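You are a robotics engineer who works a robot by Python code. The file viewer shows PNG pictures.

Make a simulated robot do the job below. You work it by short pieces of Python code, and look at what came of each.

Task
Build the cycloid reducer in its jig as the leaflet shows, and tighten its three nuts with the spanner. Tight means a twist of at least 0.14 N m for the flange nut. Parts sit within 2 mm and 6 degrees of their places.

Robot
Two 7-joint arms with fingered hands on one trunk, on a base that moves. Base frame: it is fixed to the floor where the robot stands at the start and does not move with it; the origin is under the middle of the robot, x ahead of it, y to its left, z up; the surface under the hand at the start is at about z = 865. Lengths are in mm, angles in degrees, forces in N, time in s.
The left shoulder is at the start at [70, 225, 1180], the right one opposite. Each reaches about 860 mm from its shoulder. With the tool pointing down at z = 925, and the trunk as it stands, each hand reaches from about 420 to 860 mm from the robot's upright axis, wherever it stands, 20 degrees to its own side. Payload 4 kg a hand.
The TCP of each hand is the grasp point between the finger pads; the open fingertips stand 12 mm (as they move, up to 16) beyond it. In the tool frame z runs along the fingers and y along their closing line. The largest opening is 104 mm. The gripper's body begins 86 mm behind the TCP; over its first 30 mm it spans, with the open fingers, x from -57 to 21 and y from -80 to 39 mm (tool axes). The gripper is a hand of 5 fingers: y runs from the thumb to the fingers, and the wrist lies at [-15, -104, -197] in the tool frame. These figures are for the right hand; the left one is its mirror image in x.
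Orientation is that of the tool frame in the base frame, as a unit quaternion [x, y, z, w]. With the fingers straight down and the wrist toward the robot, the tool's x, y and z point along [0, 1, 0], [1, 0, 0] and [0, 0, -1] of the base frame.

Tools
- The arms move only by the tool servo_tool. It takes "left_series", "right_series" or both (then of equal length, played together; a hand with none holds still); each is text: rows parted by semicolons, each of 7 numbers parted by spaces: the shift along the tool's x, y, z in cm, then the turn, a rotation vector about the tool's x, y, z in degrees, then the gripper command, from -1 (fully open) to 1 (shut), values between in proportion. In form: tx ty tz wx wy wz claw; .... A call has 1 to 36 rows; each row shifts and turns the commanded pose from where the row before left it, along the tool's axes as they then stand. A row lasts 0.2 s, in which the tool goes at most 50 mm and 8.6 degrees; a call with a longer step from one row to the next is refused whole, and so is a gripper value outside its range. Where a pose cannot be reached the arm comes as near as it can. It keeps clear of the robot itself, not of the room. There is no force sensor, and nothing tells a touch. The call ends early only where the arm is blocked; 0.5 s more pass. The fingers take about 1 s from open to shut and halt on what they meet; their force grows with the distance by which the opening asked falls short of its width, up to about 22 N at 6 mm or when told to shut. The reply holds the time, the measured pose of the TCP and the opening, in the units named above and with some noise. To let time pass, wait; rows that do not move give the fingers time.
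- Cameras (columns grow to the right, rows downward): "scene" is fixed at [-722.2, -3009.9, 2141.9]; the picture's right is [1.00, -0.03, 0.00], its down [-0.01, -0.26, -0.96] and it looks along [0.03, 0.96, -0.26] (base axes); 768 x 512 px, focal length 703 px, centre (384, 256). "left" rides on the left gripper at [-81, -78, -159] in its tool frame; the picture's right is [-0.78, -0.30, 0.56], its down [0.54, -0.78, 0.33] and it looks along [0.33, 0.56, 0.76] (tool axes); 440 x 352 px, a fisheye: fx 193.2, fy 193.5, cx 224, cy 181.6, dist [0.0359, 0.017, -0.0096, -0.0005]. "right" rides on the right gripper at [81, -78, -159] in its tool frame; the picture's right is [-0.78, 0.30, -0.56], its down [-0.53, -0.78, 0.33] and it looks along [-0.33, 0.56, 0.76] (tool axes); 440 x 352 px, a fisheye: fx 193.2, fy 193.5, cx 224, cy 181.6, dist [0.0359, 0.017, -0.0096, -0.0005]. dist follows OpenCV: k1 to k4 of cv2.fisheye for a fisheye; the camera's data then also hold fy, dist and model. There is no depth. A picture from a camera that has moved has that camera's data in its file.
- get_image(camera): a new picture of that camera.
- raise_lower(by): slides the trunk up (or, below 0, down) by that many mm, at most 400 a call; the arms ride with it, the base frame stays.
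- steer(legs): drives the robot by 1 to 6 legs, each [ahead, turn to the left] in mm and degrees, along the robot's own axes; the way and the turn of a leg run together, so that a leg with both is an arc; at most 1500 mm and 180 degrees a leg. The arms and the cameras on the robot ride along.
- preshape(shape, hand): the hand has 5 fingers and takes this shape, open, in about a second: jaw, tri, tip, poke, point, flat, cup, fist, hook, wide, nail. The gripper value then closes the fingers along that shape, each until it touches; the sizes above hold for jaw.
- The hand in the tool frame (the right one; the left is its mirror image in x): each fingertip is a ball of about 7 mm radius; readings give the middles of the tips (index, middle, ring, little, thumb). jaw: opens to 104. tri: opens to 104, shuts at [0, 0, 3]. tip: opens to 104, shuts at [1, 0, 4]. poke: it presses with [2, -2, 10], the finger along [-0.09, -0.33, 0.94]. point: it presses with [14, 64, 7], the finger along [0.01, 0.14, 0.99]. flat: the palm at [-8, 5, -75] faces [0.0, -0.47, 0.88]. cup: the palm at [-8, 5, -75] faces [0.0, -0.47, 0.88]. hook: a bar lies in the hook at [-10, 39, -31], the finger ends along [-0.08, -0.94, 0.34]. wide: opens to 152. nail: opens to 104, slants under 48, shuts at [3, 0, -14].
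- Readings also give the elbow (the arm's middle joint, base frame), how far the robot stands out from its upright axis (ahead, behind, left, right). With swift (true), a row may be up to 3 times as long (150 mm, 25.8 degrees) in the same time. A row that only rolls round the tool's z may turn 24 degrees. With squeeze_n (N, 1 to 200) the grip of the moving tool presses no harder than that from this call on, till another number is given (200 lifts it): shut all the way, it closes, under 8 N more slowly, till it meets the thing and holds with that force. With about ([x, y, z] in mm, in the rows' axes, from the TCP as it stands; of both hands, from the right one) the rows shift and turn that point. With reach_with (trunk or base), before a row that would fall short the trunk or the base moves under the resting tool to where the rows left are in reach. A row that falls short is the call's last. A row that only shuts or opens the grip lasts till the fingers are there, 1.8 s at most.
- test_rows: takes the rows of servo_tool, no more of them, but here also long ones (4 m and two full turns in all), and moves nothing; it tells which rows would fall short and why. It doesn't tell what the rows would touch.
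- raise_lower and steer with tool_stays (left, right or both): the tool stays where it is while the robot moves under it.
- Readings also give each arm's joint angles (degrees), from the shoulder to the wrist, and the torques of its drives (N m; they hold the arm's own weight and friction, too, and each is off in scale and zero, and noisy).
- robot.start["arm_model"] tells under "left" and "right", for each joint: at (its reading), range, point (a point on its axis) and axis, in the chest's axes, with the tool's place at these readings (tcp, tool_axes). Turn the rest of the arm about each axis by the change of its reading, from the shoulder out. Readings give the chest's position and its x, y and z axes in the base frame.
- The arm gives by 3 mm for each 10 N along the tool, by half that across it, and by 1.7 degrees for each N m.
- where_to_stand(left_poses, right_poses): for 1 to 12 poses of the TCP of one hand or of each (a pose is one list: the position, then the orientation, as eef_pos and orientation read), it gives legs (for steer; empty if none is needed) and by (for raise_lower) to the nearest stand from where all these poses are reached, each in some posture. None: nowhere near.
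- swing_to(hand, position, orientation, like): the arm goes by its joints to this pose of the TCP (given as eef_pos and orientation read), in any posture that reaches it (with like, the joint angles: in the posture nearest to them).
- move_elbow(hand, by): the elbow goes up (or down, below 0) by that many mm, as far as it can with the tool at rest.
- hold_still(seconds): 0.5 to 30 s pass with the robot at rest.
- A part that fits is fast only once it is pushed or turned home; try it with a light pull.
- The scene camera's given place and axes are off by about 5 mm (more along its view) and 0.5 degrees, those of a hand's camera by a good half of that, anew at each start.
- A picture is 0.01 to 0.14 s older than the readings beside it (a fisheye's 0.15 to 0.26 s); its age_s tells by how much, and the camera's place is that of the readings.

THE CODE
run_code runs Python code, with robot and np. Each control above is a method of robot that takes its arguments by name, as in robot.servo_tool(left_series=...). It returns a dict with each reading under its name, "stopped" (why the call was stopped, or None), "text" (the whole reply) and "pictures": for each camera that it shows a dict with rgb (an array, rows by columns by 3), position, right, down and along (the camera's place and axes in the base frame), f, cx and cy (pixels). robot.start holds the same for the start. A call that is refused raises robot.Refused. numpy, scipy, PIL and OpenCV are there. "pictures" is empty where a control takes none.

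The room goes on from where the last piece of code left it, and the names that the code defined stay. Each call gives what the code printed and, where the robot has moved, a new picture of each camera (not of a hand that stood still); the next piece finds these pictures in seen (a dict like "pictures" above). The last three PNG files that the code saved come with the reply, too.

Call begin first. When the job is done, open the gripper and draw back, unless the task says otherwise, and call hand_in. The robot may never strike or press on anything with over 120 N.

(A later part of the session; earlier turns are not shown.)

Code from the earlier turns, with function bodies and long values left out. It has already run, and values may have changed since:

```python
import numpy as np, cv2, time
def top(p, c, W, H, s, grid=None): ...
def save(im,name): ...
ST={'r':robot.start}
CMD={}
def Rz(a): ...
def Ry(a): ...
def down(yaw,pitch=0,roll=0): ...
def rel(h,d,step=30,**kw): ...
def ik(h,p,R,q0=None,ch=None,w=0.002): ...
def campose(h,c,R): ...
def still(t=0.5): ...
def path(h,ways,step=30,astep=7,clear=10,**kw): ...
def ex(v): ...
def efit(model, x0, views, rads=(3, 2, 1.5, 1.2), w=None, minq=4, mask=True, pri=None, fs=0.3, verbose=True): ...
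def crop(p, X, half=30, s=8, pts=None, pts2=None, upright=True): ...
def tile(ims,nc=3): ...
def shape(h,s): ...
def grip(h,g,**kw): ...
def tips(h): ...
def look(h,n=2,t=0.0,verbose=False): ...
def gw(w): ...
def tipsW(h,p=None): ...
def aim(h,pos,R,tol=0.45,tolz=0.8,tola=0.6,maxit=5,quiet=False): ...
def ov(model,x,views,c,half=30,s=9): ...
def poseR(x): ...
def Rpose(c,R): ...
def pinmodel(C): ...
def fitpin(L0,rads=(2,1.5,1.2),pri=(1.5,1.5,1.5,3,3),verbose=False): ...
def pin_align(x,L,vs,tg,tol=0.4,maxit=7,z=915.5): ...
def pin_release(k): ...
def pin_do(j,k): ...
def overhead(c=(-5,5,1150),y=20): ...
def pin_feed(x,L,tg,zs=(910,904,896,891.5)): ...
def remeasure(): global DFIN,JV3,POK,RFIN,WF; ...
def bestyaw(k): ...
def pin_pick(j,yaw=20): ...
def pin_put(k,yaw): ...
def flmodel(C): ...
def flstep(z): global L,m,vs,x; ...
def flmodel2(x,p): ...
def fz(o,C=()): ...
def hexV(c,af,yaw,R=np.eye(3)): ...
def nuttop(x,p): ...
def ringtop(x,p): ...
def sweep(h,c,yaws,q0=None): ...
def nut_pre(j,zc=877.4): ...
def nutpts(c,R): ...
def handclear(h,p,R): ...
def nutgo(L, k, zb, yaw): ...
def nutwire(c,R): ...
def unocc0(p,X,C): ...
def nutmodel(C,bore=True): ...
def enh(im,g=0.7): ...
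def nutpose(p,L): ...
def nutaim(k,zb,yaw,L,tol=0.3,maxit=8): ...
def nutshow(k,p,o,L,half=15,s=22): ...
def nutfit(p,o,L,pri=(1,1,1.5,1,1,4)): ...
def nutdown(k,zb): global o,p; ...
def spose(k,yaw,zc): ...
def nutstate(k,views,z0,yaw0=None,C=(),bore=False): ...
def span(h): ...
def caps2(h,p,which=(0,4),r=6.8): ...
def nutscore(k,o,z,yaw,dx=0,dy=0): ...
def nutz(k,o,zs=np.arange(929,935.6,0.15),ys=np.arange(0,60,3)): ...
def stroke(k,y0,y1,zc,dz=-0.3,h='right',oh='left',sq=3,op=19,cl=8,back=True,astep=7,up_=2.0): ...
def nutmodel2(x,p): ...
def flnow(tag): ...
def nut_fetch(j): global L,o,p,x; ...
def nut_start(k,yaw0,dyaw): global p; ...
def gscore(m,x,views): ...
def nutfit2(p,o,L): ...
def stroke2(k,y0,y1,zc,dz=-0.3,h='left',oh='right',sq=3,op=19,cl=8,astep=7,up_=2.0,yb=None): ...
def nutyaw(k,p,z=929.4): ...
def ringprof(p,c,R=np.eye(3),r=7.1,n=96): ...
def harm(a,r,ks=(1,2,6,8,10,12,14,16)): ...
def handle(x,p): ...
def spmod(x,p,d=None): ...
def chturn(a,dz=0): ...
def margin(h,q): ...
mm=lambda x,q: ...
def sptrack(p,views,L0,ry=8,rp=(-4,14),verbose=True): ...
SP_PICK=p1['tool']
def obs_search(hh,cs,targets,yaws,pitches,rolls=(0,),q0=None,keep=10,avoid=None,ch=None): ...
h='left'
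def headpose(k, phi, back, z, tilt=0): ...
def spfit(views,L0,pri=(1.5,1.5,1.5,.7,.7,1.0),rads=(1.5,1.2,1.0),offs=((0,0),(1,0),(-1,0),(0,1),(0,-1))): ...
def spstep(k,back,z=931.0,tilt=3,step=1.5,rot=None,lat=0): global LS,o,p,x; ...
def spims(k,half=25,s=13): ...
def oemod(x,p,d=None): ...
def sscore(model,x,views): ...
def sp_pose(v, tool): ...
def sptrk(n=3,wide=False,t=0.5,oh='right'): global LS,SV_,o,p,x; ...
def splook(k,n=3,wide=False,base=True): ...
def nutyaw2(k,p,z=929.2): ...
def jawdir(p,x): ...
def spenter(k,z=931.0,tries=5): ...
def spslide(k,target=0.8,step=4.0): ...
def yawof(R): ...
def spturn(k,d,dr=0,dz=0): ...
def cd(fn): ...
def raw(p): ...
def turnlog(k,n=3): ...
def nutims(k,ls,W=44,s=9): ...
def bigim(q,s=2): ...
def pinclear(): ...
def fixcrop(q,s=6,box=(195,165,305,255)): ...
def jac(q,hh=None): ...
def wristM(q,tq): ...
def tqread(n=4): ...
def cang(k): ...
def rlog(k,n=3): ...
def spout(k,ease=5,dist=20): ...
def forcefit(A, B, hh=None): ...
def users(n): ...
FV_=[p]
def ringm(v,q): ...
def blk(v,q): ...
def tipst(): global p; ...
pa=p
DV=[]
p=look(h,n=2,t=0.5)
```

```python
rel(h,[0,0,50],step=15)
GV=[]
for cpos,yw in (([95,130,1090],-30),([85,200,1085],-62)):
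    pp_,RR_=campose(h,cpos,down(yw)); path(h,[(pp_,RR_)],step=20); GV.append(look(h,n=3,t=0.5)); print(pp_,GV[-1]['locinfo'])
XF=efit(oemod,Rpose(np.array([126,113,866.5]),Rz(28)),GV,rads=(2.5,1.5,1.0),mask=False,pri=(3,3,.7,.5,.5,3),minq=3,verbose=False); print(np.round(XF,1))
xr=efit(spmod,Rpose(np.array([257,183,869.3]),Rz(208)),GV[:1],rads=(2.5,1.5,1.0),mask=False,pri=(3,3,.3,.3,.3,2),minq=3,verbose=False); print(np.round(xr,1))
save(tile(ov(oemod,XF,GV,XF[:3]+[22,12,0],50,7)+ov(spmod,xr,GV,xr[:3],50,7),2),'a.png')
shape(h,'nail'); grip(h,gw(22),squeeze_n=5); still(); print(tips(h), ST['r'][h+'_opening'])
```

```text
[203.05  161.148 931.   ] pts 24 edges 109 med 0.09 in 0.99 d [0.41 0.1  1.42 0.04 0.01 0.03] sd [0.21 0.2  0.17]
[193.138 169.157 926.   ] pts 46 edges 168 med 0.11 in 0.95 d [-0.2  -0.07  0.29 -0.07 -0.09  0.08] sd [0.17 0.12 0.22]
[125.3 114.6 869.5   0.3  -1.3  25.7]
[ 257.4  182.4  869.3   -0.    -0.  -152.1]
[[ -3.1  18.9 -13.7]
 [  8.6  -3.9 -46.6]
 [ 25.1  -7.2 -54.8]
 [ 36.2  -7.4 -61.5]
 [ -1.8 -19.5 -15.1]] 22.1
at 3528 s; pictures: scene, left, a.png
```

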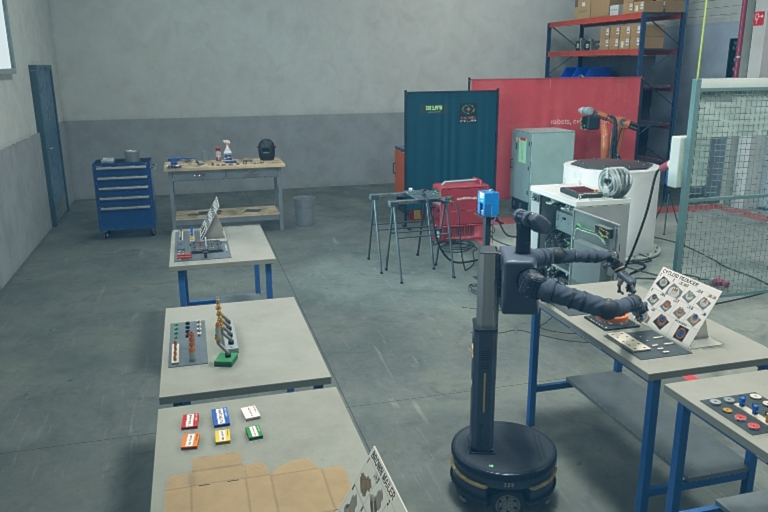

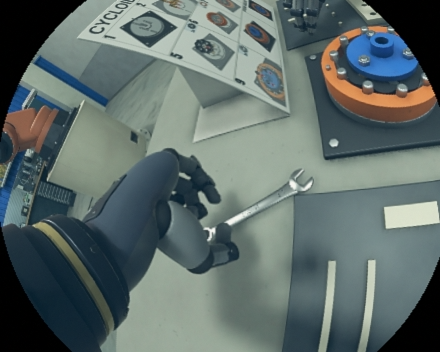

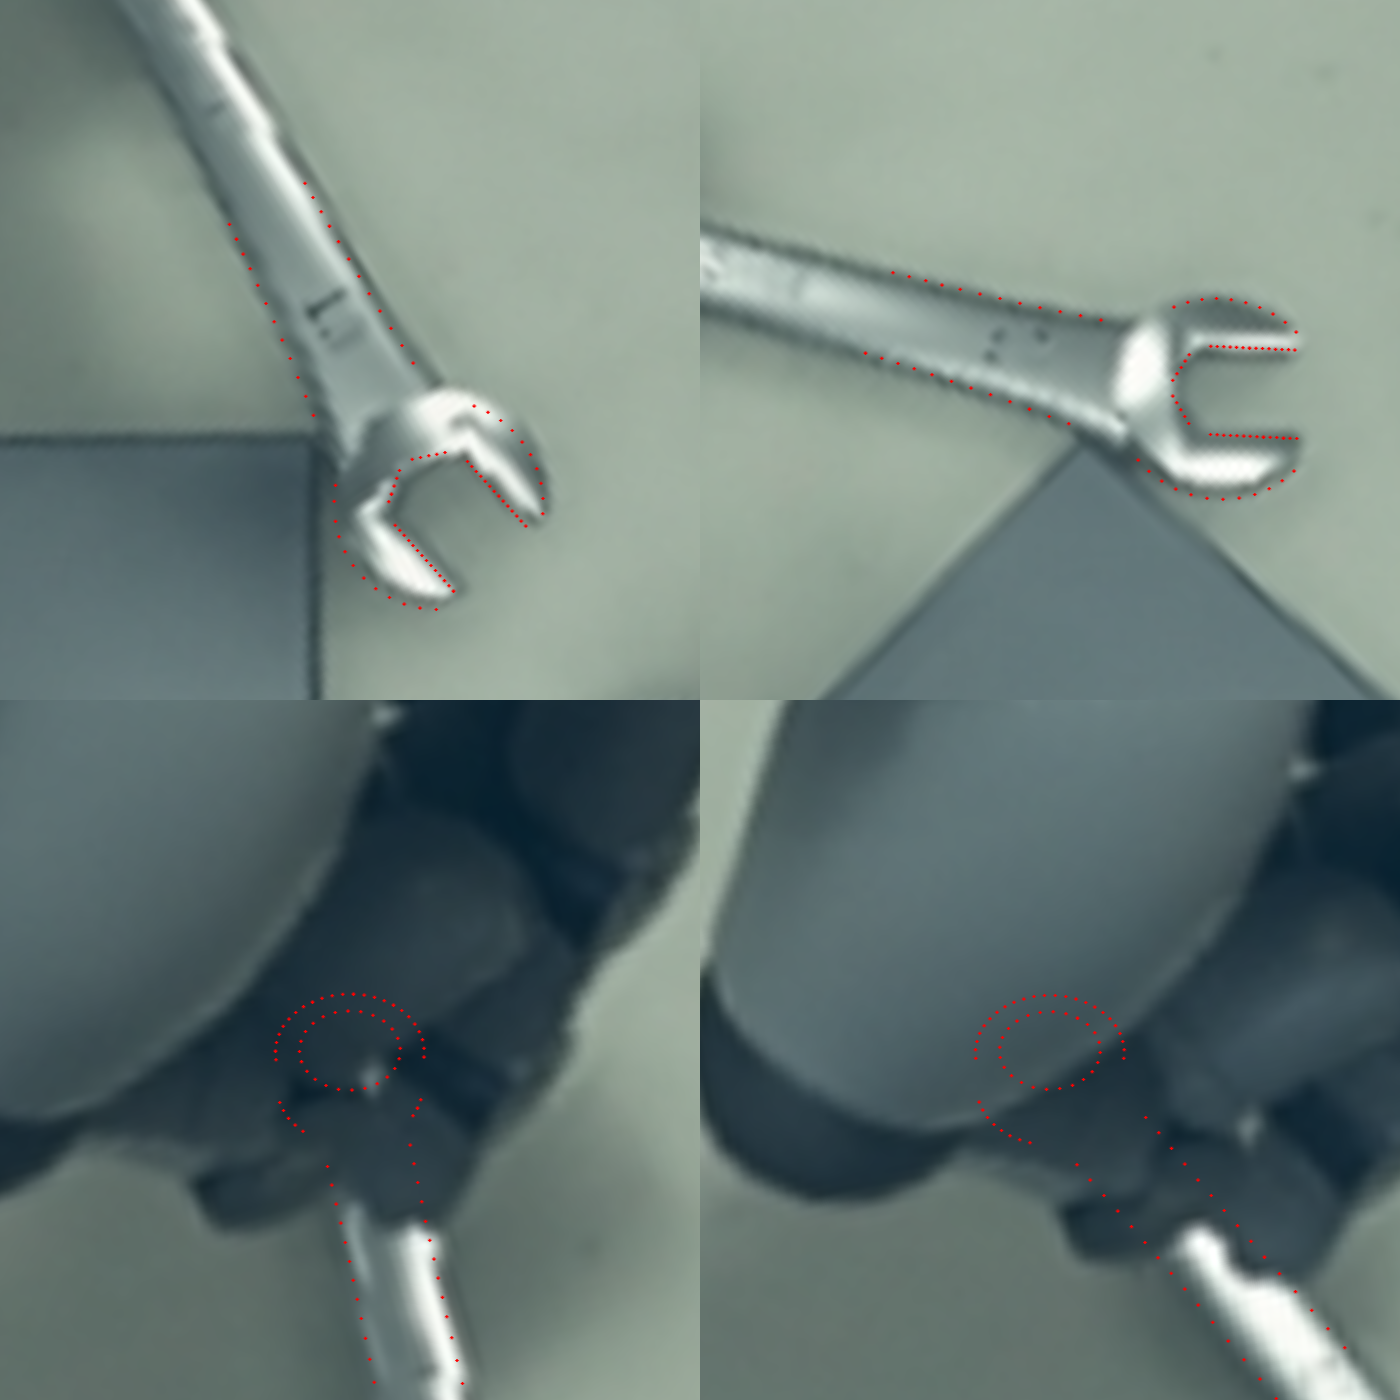

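```python
T_=tips(h)[[0,4]]; CG=np.array([185.4,146.5,869.0]); Rn=down(-63.6,0)
tgt=CG-Rn@T_.mean(0); print(tgt,tgt+T_@Rn.T, ik(h,tgt,Rn))
path(h,[(tgt+[0,0,40],Rn),(tgt+[0,0,12],Rn,None,6)],step=15)
aim(h,tgt+[0,0,12],Rn,tol=0.7,tolz=1,maxit=4)
def tipst2():
    global p
    p=look(h,n=2,t=0.5); q_=p['r'][h+'_joint angles']
    print('tips',np.round(tipsW(h,p)[[0,4]],1).tolist(),'lag',np.round(p['tool'][0]-CMD[h][0],1),'tool',tips(h)[[0,4]].tolist(),'M',np.round(wristM(q_,p['r'][h+'_joint torques']),2),'tq',p['r'][h+'_joint torques'][:4])
tipst2()
for dz in (-7,-2,-2,-1.5):
    rel(h,[0,0,dz],step=2); tipst2()
    if p['tool'][0][2]-CMD[h][0][2]>1.3: break
save(enh(crop(p,CG-[0,0,4],45,10,pts=tipsW(h,p)[[0,4]])),'a.png')
```

```text
[187.728 147.321 854.6  ] [[193.355 129.013 868.3  ]
 [177.445 163.987 869.7  ]] (array([ 62.1,  42.1, -50.9,  42.4,  93.1, -65.4, -58.4]), 0.0)
aim left 1 [-0.27  0.06  0.01] [-0.    0.22  0.03]
tips [[193.1, 128.9, 880.2], [177.2, 163.9, 881.7]] lag [-0.  -0.1 -0. ] tool [[-3.1, 18.9, -13.7], [-1.8, -19.5, -15.1]] M [-0.72  0.07 -0.01] tq [17.9, 6.37, 2.7, 1.91]
tips [[193.5, 128.7, 873.3], [177.6, 163.7, 874.8]] lag [ 0.4 -0.4  0. ] tool [[-3.1, 18.9, -13.7], [-1.8, -19.5, -15.1]] M [-0.72  0.06  0.02] tq [18.57, 6.82, 2.76, 1.94]
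tips [[193.3, 128.7, 871.4], [177.4, 163.7, 872.8]] lag [ 0.2 -0.4  0.1] tool [[-3.1, 18.9, -13.7], [-1.8, -19.5, -15.1]] M [-0.76  0.08 -0.  ] tq [17.84, 6.3, 2.79, 1.52]
tips [[193.2, 128.7, 869.2], [177.3, 163.7, 870.7]] lag [ 0.  -0.3 -0.1] tool [[-3.1, 18.9, -13.7], [-1.8, -19.5, -15.1]] M [-0.77  0.04  0.01] tq [17.69, 6.41, 2.97, 1.45]
tips [[192.7, 128.1, 867.8], [176.3, 162.2, 869.3]] lag [-0.9 -1.9  0.2] tool [[-2.3, 18.4, -13.5], [-1.8, -19.5, -15.1]] M [-0.52 -0.08  0.17] tq [16.48, 6.19, 1.96, 1.62]
at 3538 s; pictures: scene, left, a.png
```

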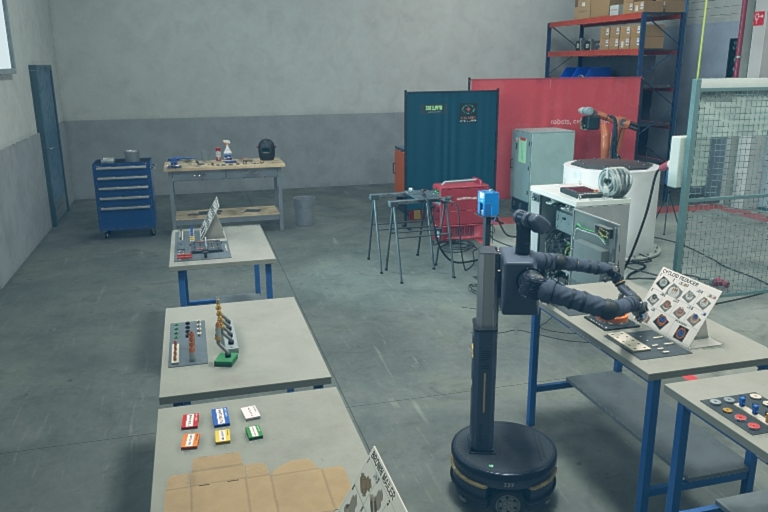

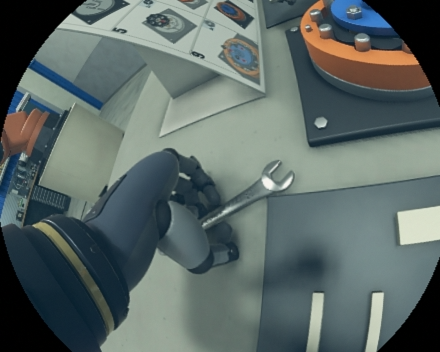

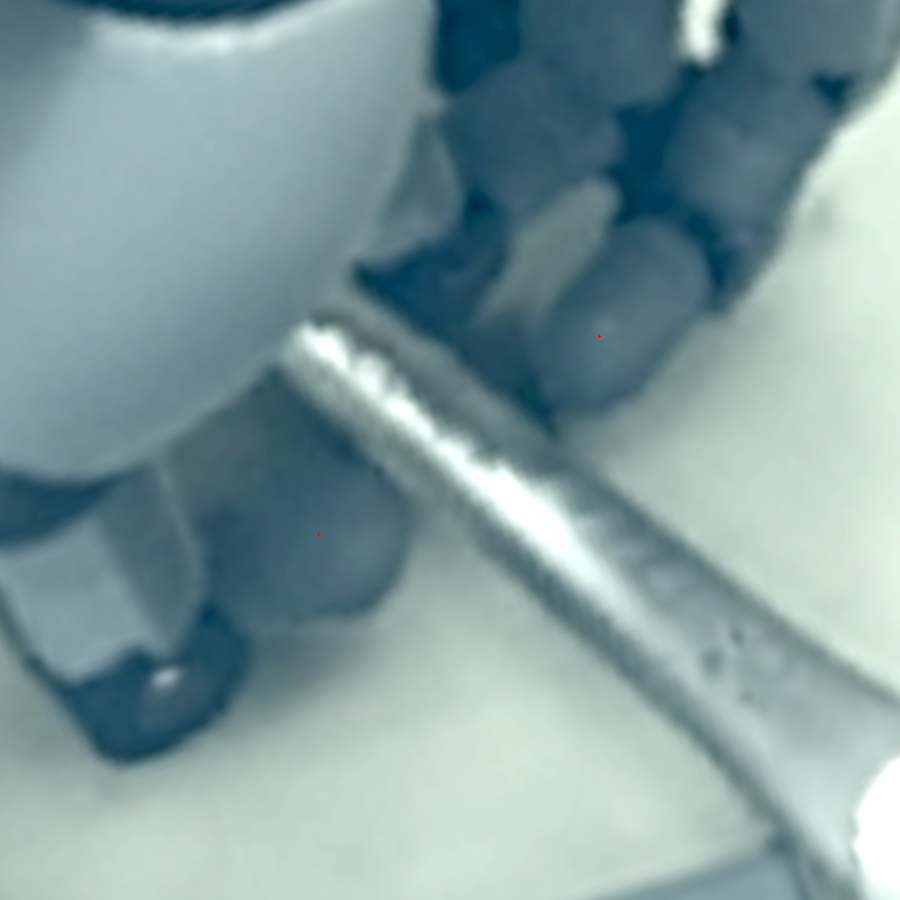

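```python
rel(h,[0,0,-0.6],step=2)
grip(h,1,squeeze_n=5); print(tips(h)[[0,4]].tolist(),span(h))
rel(h,[0,0,24],step=8); tipst2(); print(span(h))
save(enh(crop(p,CG+[0,0,20],90,6,pts=tipsW(h,p)[[0,4]])),'a.png')
```

```text
[[-4.1, 10.7, -14.0], [-2.2, -13.4, -16.5]] 24.1
tips [[187.0, 134.1, 891.1], [178.7, 155.9, 893.0]] lag [-1.  -2.  -0.4] tool [[-4.5, 10.3, -14.0], [-2.3, -12.9, -15.9]] M [-0.87  0.13  0.01] tq [18.19, 5.46, 2.92, 1.61]
23.200000000000003
at 3541 s; pictures: scene, left, a.png
```

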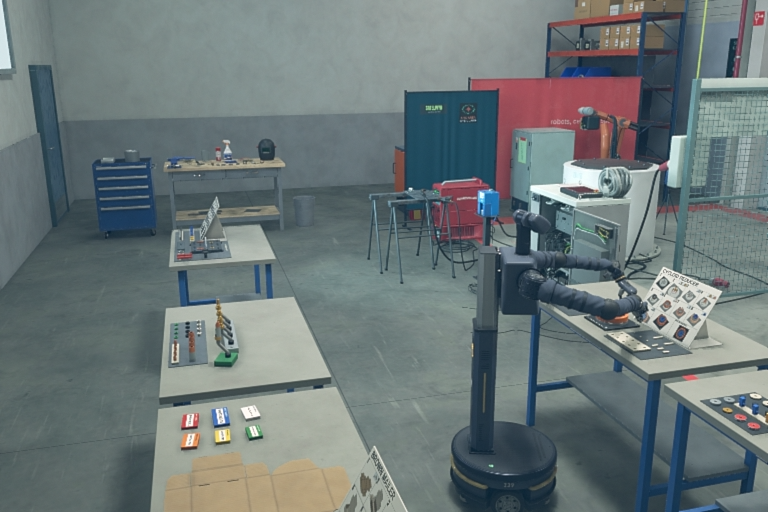

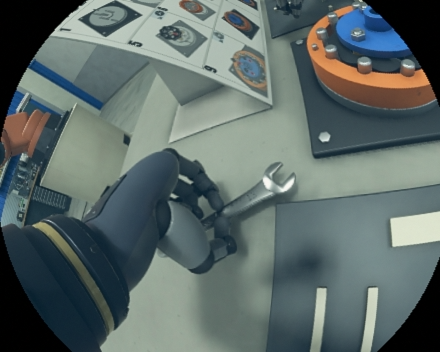

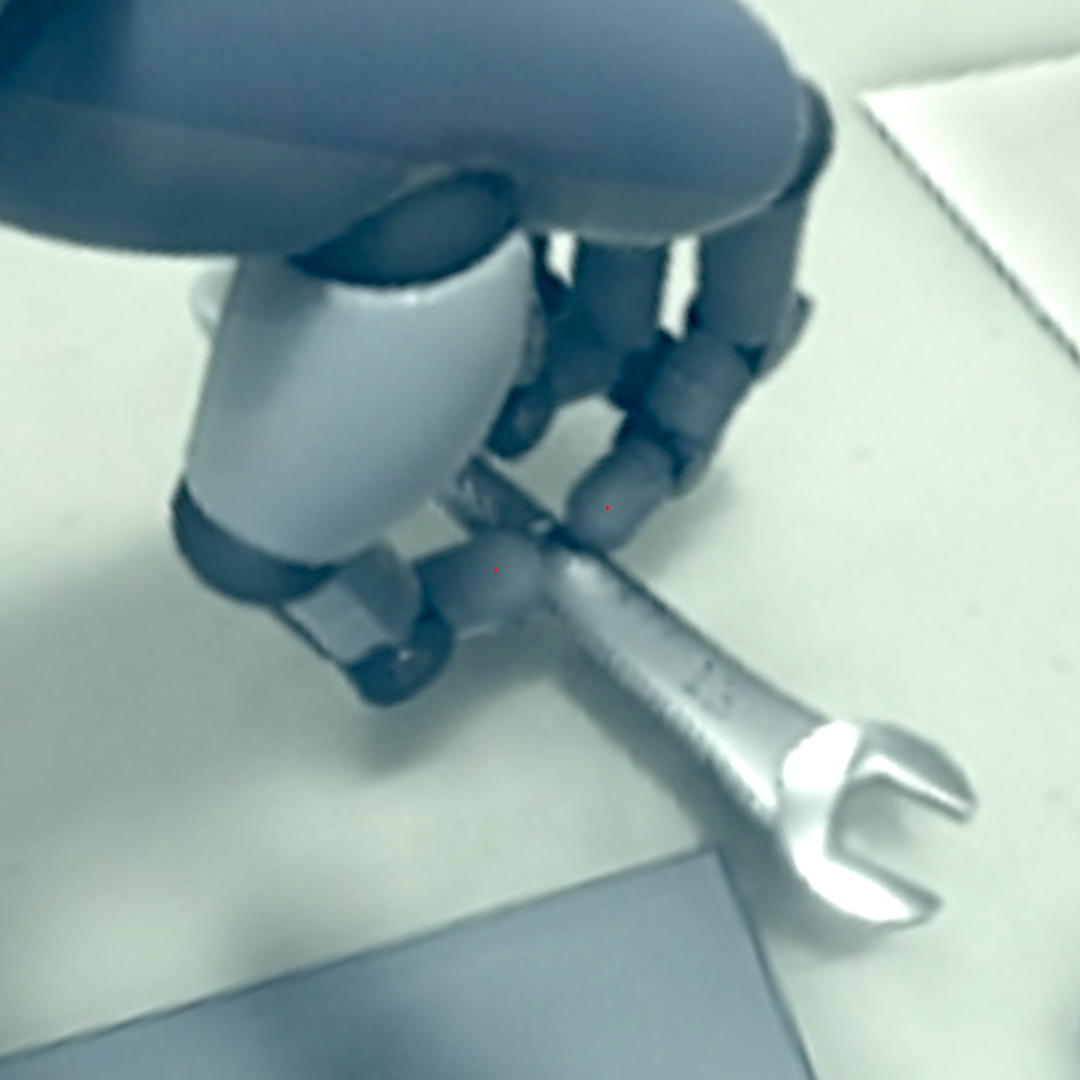

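```python
a_,R_t=p['tool']; g_=tipsW(h,p)[[0,4]].mean(0); best=None
for tl_ in (-12,-6,0,6,12):
  for dphi in (-3,0,3):
    R0_=Rz(26.4+dphi)@Ry(-tl_); x0_=Rpose(g_+[0,0,-2.5]-R0_@[68,1.9,-3],R0_)
    xx=efit(oemod,x0_,[p],rads=(2.5,1.5,1.0),mask=False,pri=(2,2,2,3,3,3),minq=3,verbose=False); s_=sscore(oemod,xx,[p])
    print(tl_,dphi,np.round(xx,1),round(s_,1),np.round(poseR(xx).T@(g_-xx[:3]),1))
    if best is None or s_>best[0]: best=(s_,xx)
XN=best[1]
save(tile(ov(oemod,XN,[p],XN[:3]+[22,12,0],50,9),1),'a.png')
save(tile([enh(top(q,np.array([-10,270,873.3]),260,300,3,grid=20)) for q in (FV_[3],FV_[0])],2),'b.png')
```

```text
-12 -3 [123.2 118.2 906.6  -5.1   8.6  24.7] 2.5 [67.  -0.4 -3.1]
-12 0 [125.  114.2 906.3  -2.9  11.1  28.3] 2.2 [67.1 -0.7 -1.2]
-12 3 [125.4 111.6 907.2  -5.8  11.8  31. ] 1.4 [68.2 -1.2  0.3]
-6 -3 [123.5 114.9 893.8   1.6  13.5  19. ] 3.4 [64.9  9.5 11.4]
-6 0 [124.  113.7 900.3  -3.    3.   29. ] 1.6 [67.1 -1.  -3.6]
-6 3 [125.  110.5 901.8  -2.6   6.1  32.2] 2.1 [68.  -1.7 -2. ]
0 -3 [124.  116.2 891.   -1.8  -3.3  26.1] 4.0 [65.5 -0.1 -1.5]
0 0 [124.9 113.3 889.    8.2   7.9  23. ] 4.9 [65.4  7.4  6.5]
0 3 [124.8 108.2 891.3   0.4   3.1  32.7] 2.1 [68.6 -0.3  3.6]
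6 -3 [123.  115.7 886.    7.2  -0.3  21.8] 4.0 [66.6  5.4  2. ]
6 0 [122.6 111.6 886.6   2.4  -7.2  30.3] 2.9 [69.  -1.6 -3.6]
6 3 [126.3 111.6 884.6   7.4   4.   25.3] 4.9 [65.4  7.2  7. ]
12 -3 [122.5 116.3 881.4   0.4 -14.   24. ] 2.2 [67.5  1.4 -4.5]
12 0 [124.2 111.8 878.2   9.8  -5.4  25.5] 3.5 [68.5  5.6  2.5]
12 3 [126.2 110.1 880.3   3.  -13.2  32.4] 3.7 [67.4 -1.2 -3.3]
at 3541 s; pictures: a.png, b.png
```

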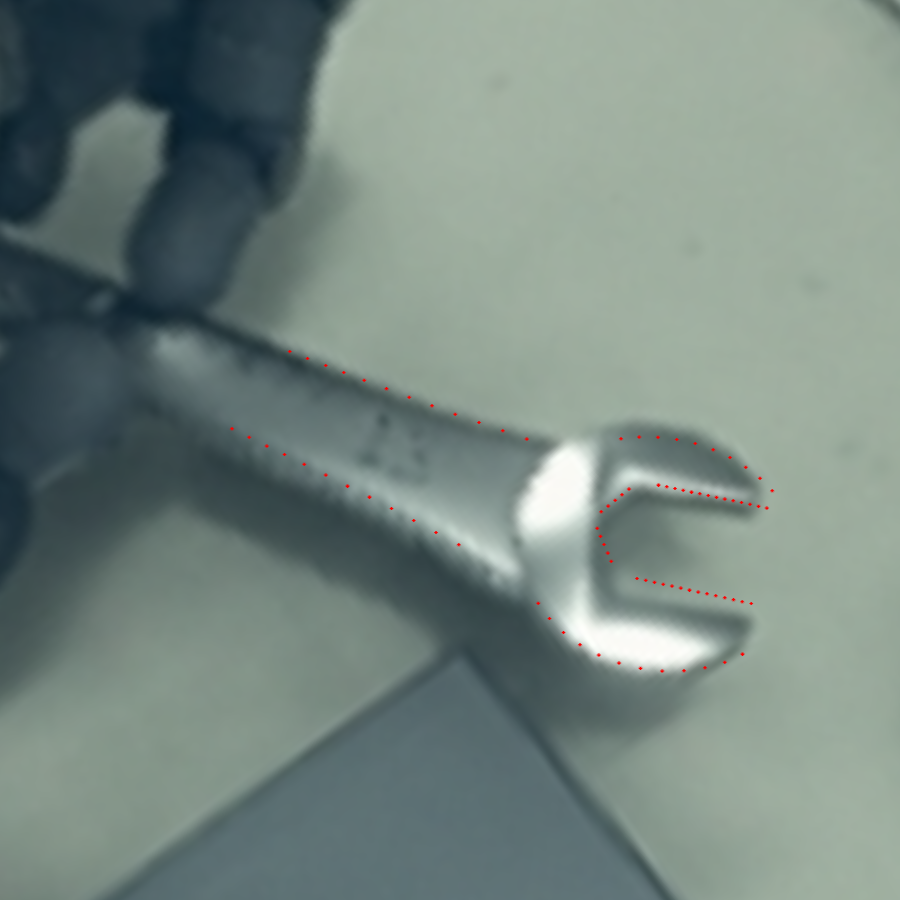

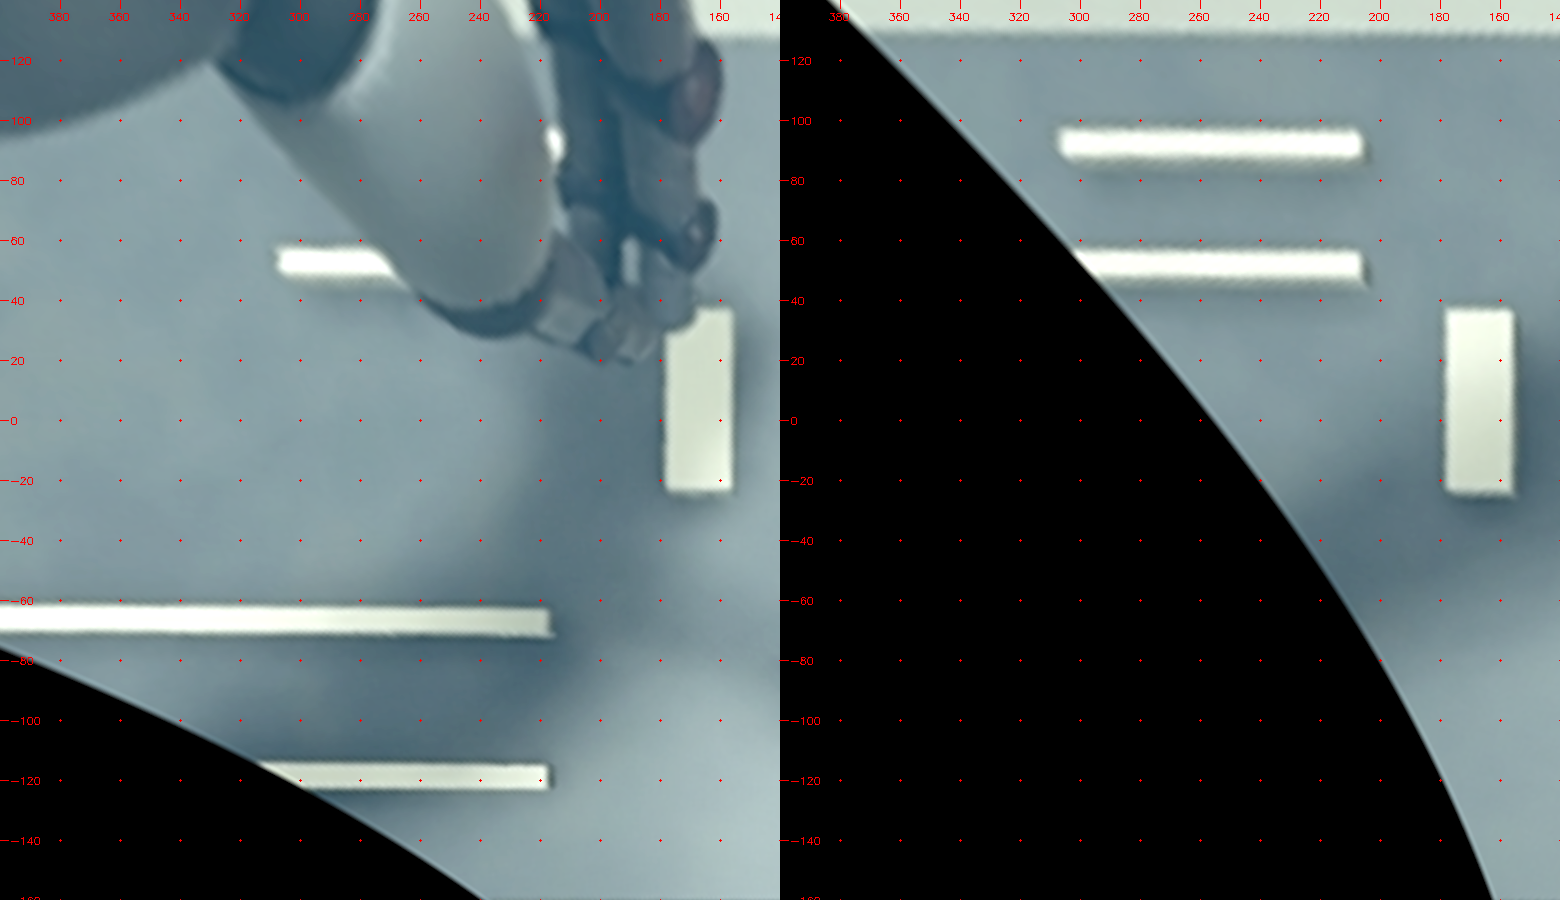

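```python
T_=tips(h)[[0,4]].mean(0); Rn2=down(-69,0); tgt=np.array([-3.7,266,879.0])-Rn2@T_
c=CMD[h][0]
path(h,[([c[0],c[1],tgt[2]+32],None,None,6),(tgt+[0,0,32],Rn2,None,12),(tgt+[0,0,14],Rn2,None,5)],astep=2)
tipst2(); print(span(h))
save(enh(top(p,np.array([-10,260,886.]),200,240,4,grid=20)),'a.png')
```

```text
tips [[-0.7, 257.1, 888.9], [-5.7, 278.3, 890.4]] lag [ 0.2  0.9 -2.7] tool [[-4.4, 8.8, -13.5], [-1.5, -12.8, -15.0]] M [-0.76 -0.02  0.05] tq [9.81, 12.04, 4.06, 1.11]
21.6
at 3547 s; pictures: scene, left, a.png
```

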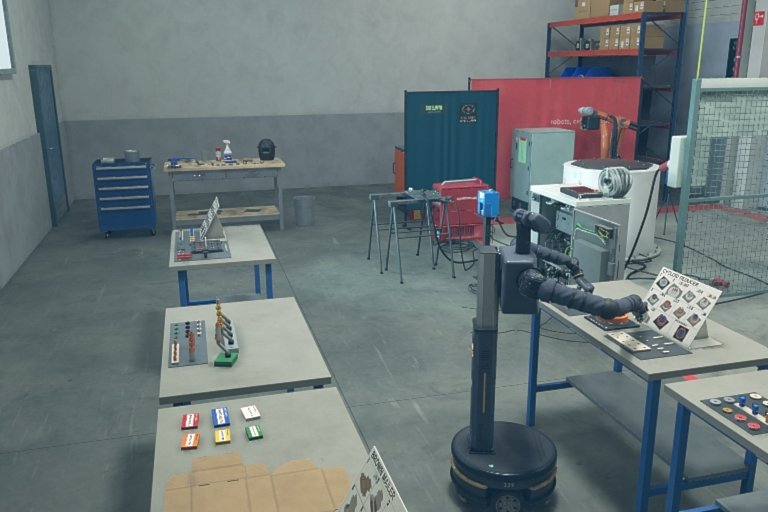

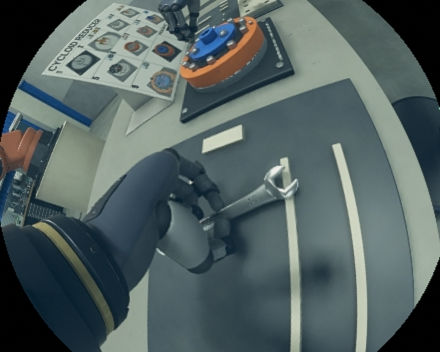

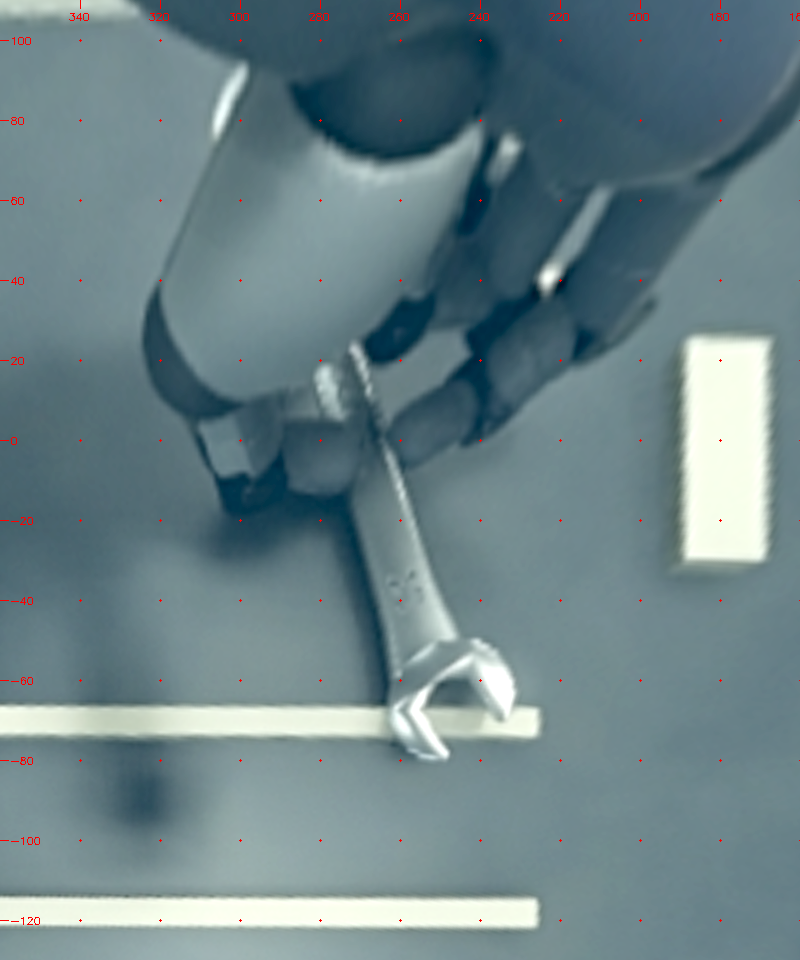

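```python
rel(h,[-3,0,-10.5],step=2); tipst2()
grip(h,gw(24)); still()
rel(h,[0,0,45],step=8)
GV=[look(h,n=3,t=0.5)]
pp_,RR_=campose(h,[-90,240,1090],down(-30)); path(h,[(pp_,RR_)],step=20); GV.append(look(h,n=3,t=0.5))
save(tile([enh(top(q,np.array([-10,260,878.]),160,220,4,grid=20)) for q in GV],2),'a.png')
```

```text
tips [[-4.0, 256.3, 881.3], [-10.4, 277.4, 884.1]] lag [-0.1  0.2  0.6] tool [[-4.3, 9.0, -13.2], [-2.7, -13.0, -16.0]] M [-0.43 -0.02  0.19] tq [8.63, 11.14, 3.09, 0.8]
at 3556 s; pictures: scene, left, a.png
```

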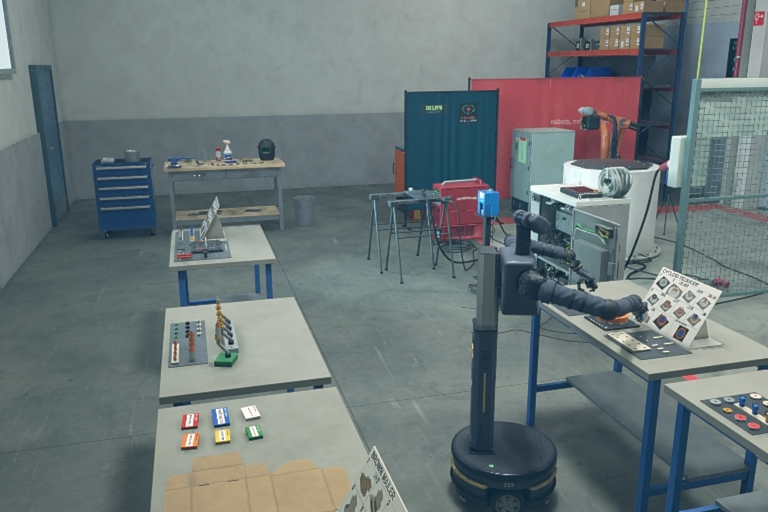

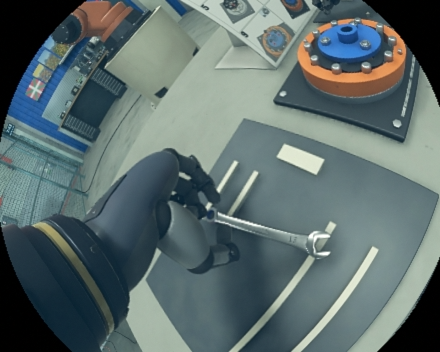

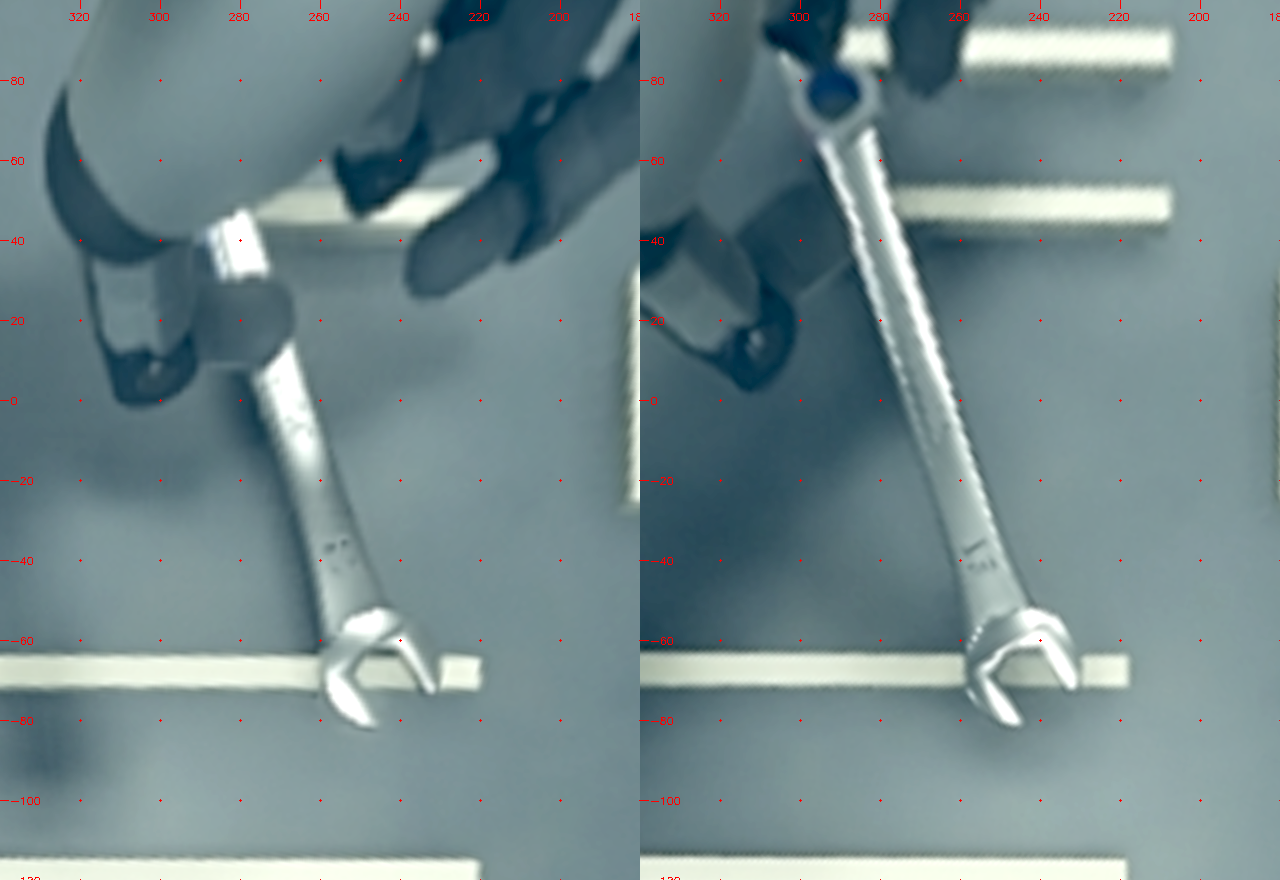

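```python
XF=efit(oemod,Rpose(np.array([-66.5,244.5,879.3]),Rz(17.5)),GV,rads=(2.5,1.5,1.0),mask=False,pri=(3,3,1,.5,.5,3),minq=3,verbose=False); print(np.round(XF,1))
xr=efit(spmod,Rpose(np.array([76,291,879.5]),Rz(197.5)),GV[1:],rads=(2.5,1.5,1.0),mask=False,pri=(3,3,.3,.3,.3,2),minq=3,verbose=False); print(np.round(xr,1))
save(tile(ov(oemod,XF,GV,XF[:3]+[22,8,0],50,7)+ov(spmod,xr,GV[1:],xr[:3],50,7),3),'a.png')
HM=XF[:3]+poseR(XF)@[0,1.9,-3]; RM_=xr[:3]+poseR(xr)@[0,0,-4.4]; ax_=(RM_-HM)/np.linalg.norm(RM_-HM); ph_=np.degrees(np.arctan2(ax_[1],ax_[0])); print(HM,RM_,np.linalg.norm(RM_-HM),ph_)
print(np.round(SP_PICK[1],3), np.round(down(-4,-2.5),3))
shape(h,'tri'); grip(h,gw(20),squeeze_n=7); still(); print(tips(h))
```

```text
[-68.3 244.  879.   -0.1   0.4  15.7]
[  75.7  291.3  879.5   -0.1    0.  -163.2]
[-68.849 245.782 875.992] [ 75.746 291.249 875.085] 151.57763578082677 17.455607220486247
[[ 0.07   0.997  0.045]
 [ 0.998 -0.07   0.001]
 [ 0.004  0.045 -0.999]] [[ 0.07   0.997  0.044]
 [ 0.998 -0.07  -0.003]
 [ 0.     0.044 -0.999]]
[[ -8.5  17.1   3.4]
 [  9.1  17.5   3.2]
 [ 24.9  -7.8 -55.6]
 [ 36.6  -7.7 -61.9]
 [ -0.6 -18.    2.9]]
at 3559 s; pictures: scene, left
```

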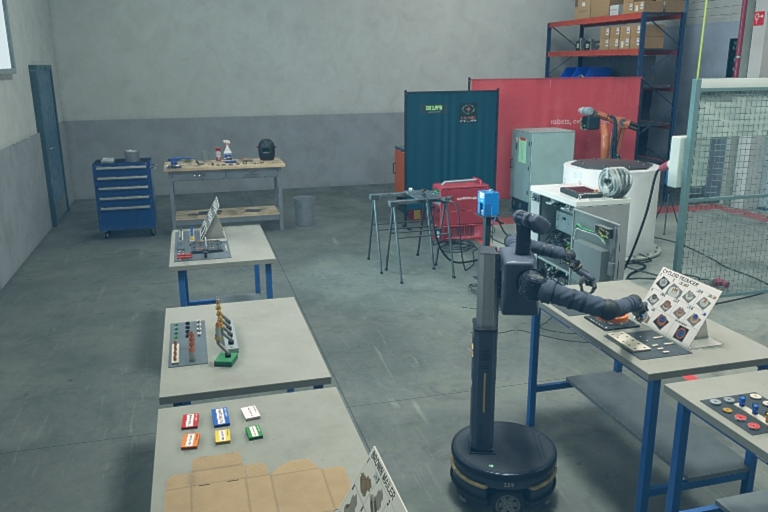

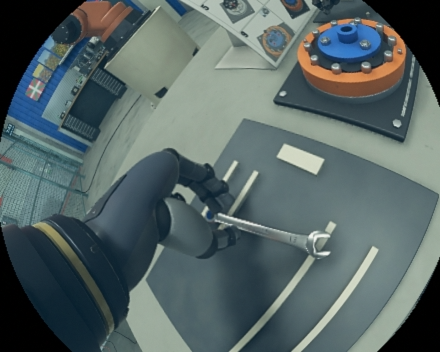

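```python
pp_,RR_=campose(h,[-20,200,1085],down(-10)); path(h,[(pp_,RR_)],step=20); GV.append(look(h,n=3,t=0.5))
pp_,RR_=campose(h,[-10,340,1085],down(-40)); path(h,[(pp_,RR_)],step=20); GV.append(look(h,n=3,t=0.5))
print([q['locinfo'] for q in GV])
XF=efit(oemod,XF,GV[:3],rads=(1.5,1.0),mask=False,pri=(3,3,1,.5,.5,3),minq=3,verbose=False); print(np.round(XF,1))
save(tile([enh(crop(q,xr[:3],30,9)) for q in GV[1:]]+ov(oemod,XF,GV[:3],XF[:3]+[12,4,0],30,9),3),'c.png')
```

```text
['pts 9 edges 229 med 0.14 in 0.90 d [-0.38 -0.6  -0.05 -0.04 -0.02  0.06] sd [0.23 0.23 0.22]', 'pts 22 edges 215 med 0.12 in 0.95 d [ 0.77 -1.02  0.94 -0.07 -0.06 -0.  ] sd [0.22 0.18 0.16]', 'pts 12 edges 124 med 0.11 in 0.95 d [-0.26 -0.07  0.46  0.04  0.   -0.06] sd [0.24 0.18 0.18]', 'pts 9 edges 140 med 0.11 in 0.96 d [-0.17  0.16  1.41  0.   -0.02  0.04] sd [0.31 0.25 0.17]']
[-68.2 243.9 878.7   0.1   0.2  16.1]
at 3563 s; pictures: scene, left, c.png
```

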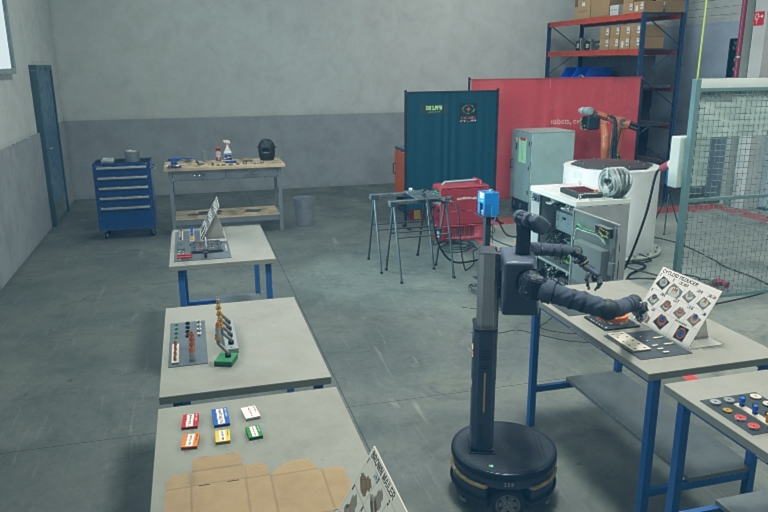

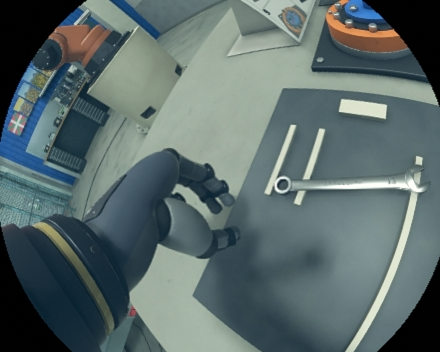

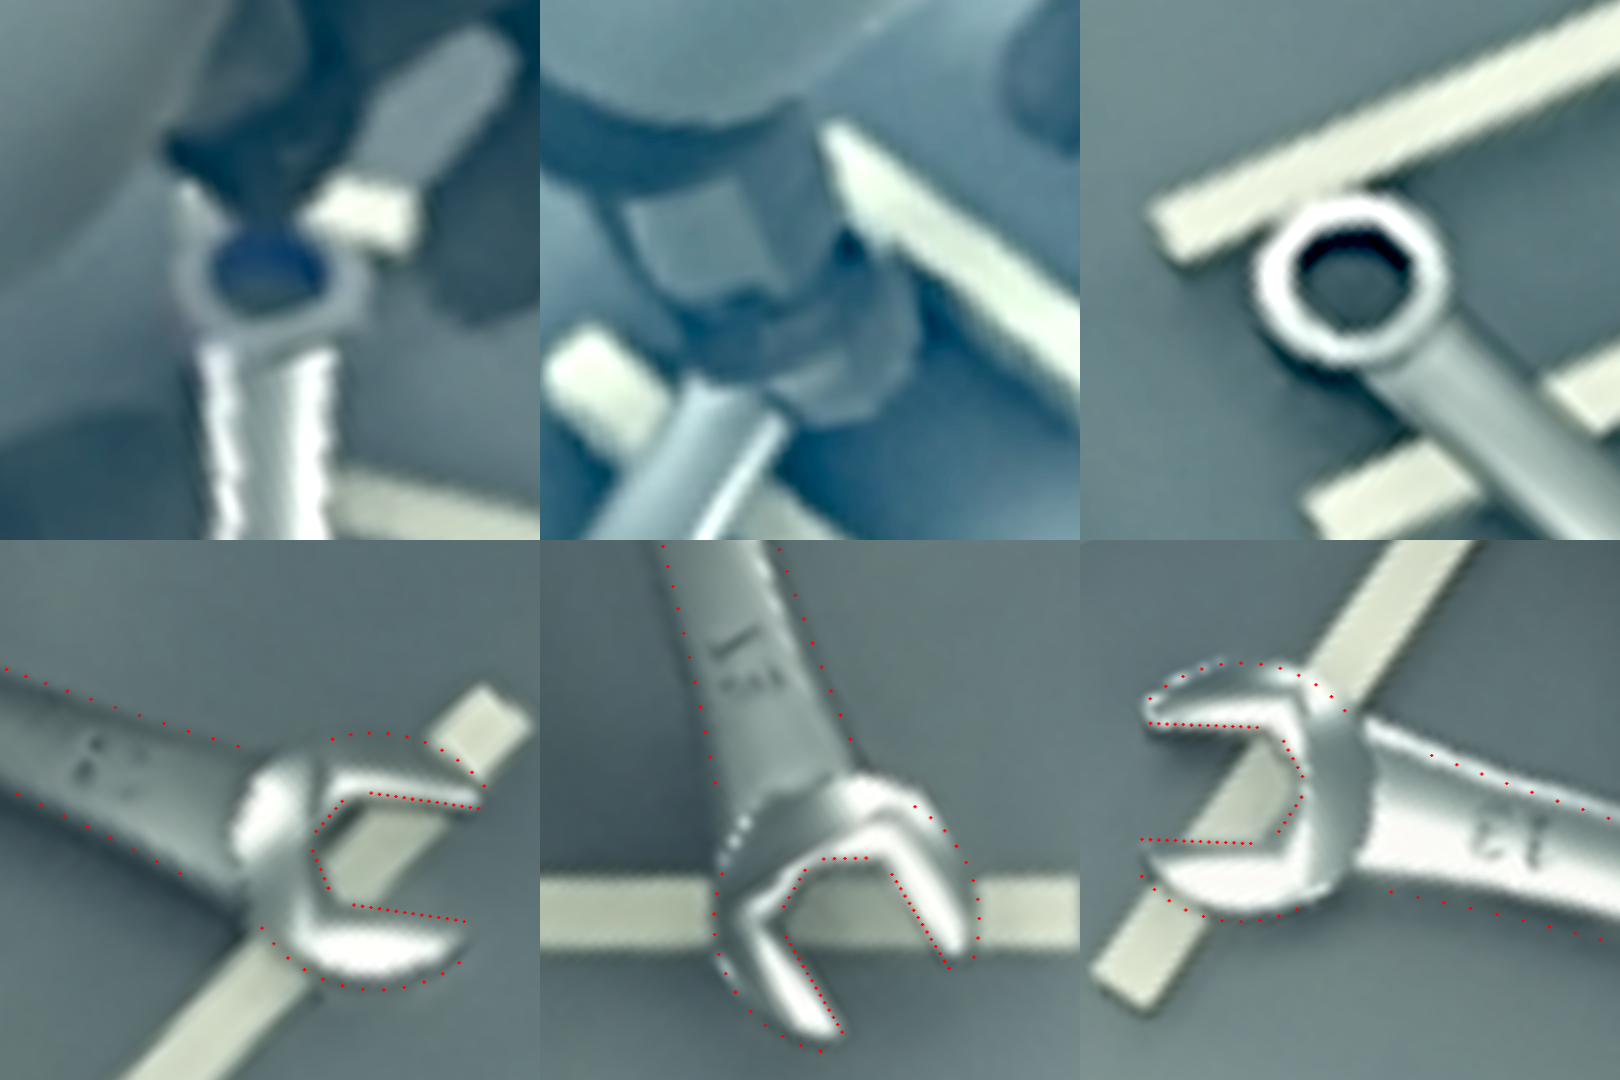

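```python
HM=XF[:3]+poseR(XF)@[0,1.9,-3]; ax_=(RM_-HM)/np.linalg.norm(RM_-HM); ph_=np.degrees(np.arctan2(ax_[1],ax_[0]))
CG=HM+ax_*68.5; print(CG,ph_)
Rg=down(ph_-90,-2); tgt=np.array([CG[0],CG[1],874.1])-Rg@np.array([0,-0.5,3.3])
path(h,[(tgt+[0,0,50],Rg),(tgt+[0,0,14],Rg,None,6)],step=20)
aim(h,tgt+[0,0,14],Rg,tol=0.6,tolz=0.8,maxit=5)
def tipst3():
    global p
    p=look(h,n=2,t=0.5); q_=p['r'][h+'_joint angles']
    print('tips',np.round(tipsW(h,p)[[0,1,4]],1).tolist(),'lag',np.round(p['tool'][0]-CMD[h][0],1),'tool',tips(h)[[0,1,4]].tolist(),'M',np.round(wristM(q_,p['r'][h+'_joint torques']),2),'tq',p['r'][h+'_joint torques'][:4])
tipst3()
rel(h,[0,0,-10],step=2); tipst3()
rel(h,[0,0,874.1-tipsW(h,p)[[0,1,4],2].mean()],step=1.5); tipst3()
save(enh(crop(p,CG,45,10,pts=tipsW(h,p)[[0,1,4]])),'a.png')
```

```text
[ -3.419 266.295 875.448] 17.4960275107606
aim left 1 [0.11 0.58 0.  ] [ 0.01  0.11 -0.17]
tips [[-6.3, 247.5, 888.6], [10.6, 252.3, 888.7], [-9.2, 283.3, 887.9]] lag [-0.1 -0.1 -0.1] tool [[-8.5, 17.1, 3.4], [9.1, 17.5, 3.2], [-0.6, -18.0, 2.9]] M [-0.81  0.02  0.03] tq [9.77, 13.27, 4.17, 0.9]
tips [[-5.6, 247.1, 878.2], [11.3, 252.0, 878.4], [-8.5, 283.0, 877.5]] lag [ 0.6 -0.4 -0.4] tool [[-8.5, 17.1, 3.4], [9.1, 17.5, 3.2], [-0.6, -18.0, 2.9]] M [-0.79  0.05  0.05] tq [10.11, 13.31, 3.62, 0.98]
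tips [[-5.5, 246.4, 876.1], [11.4, 251.3, 876.3], [-7.7, 282.7, 875.9]] lag [ 0.7 -1.1  1.4] tool [[-8.5, 17.1, 3.4], [9.1, 17.5, 3.2], [0.2, -18.2, 2.4]] M [-0.83  0.24 -0.07] tq [8.97, 12.82, 3.38, 0.56]
at 3571 s; pictures: scene, left, a.png
```

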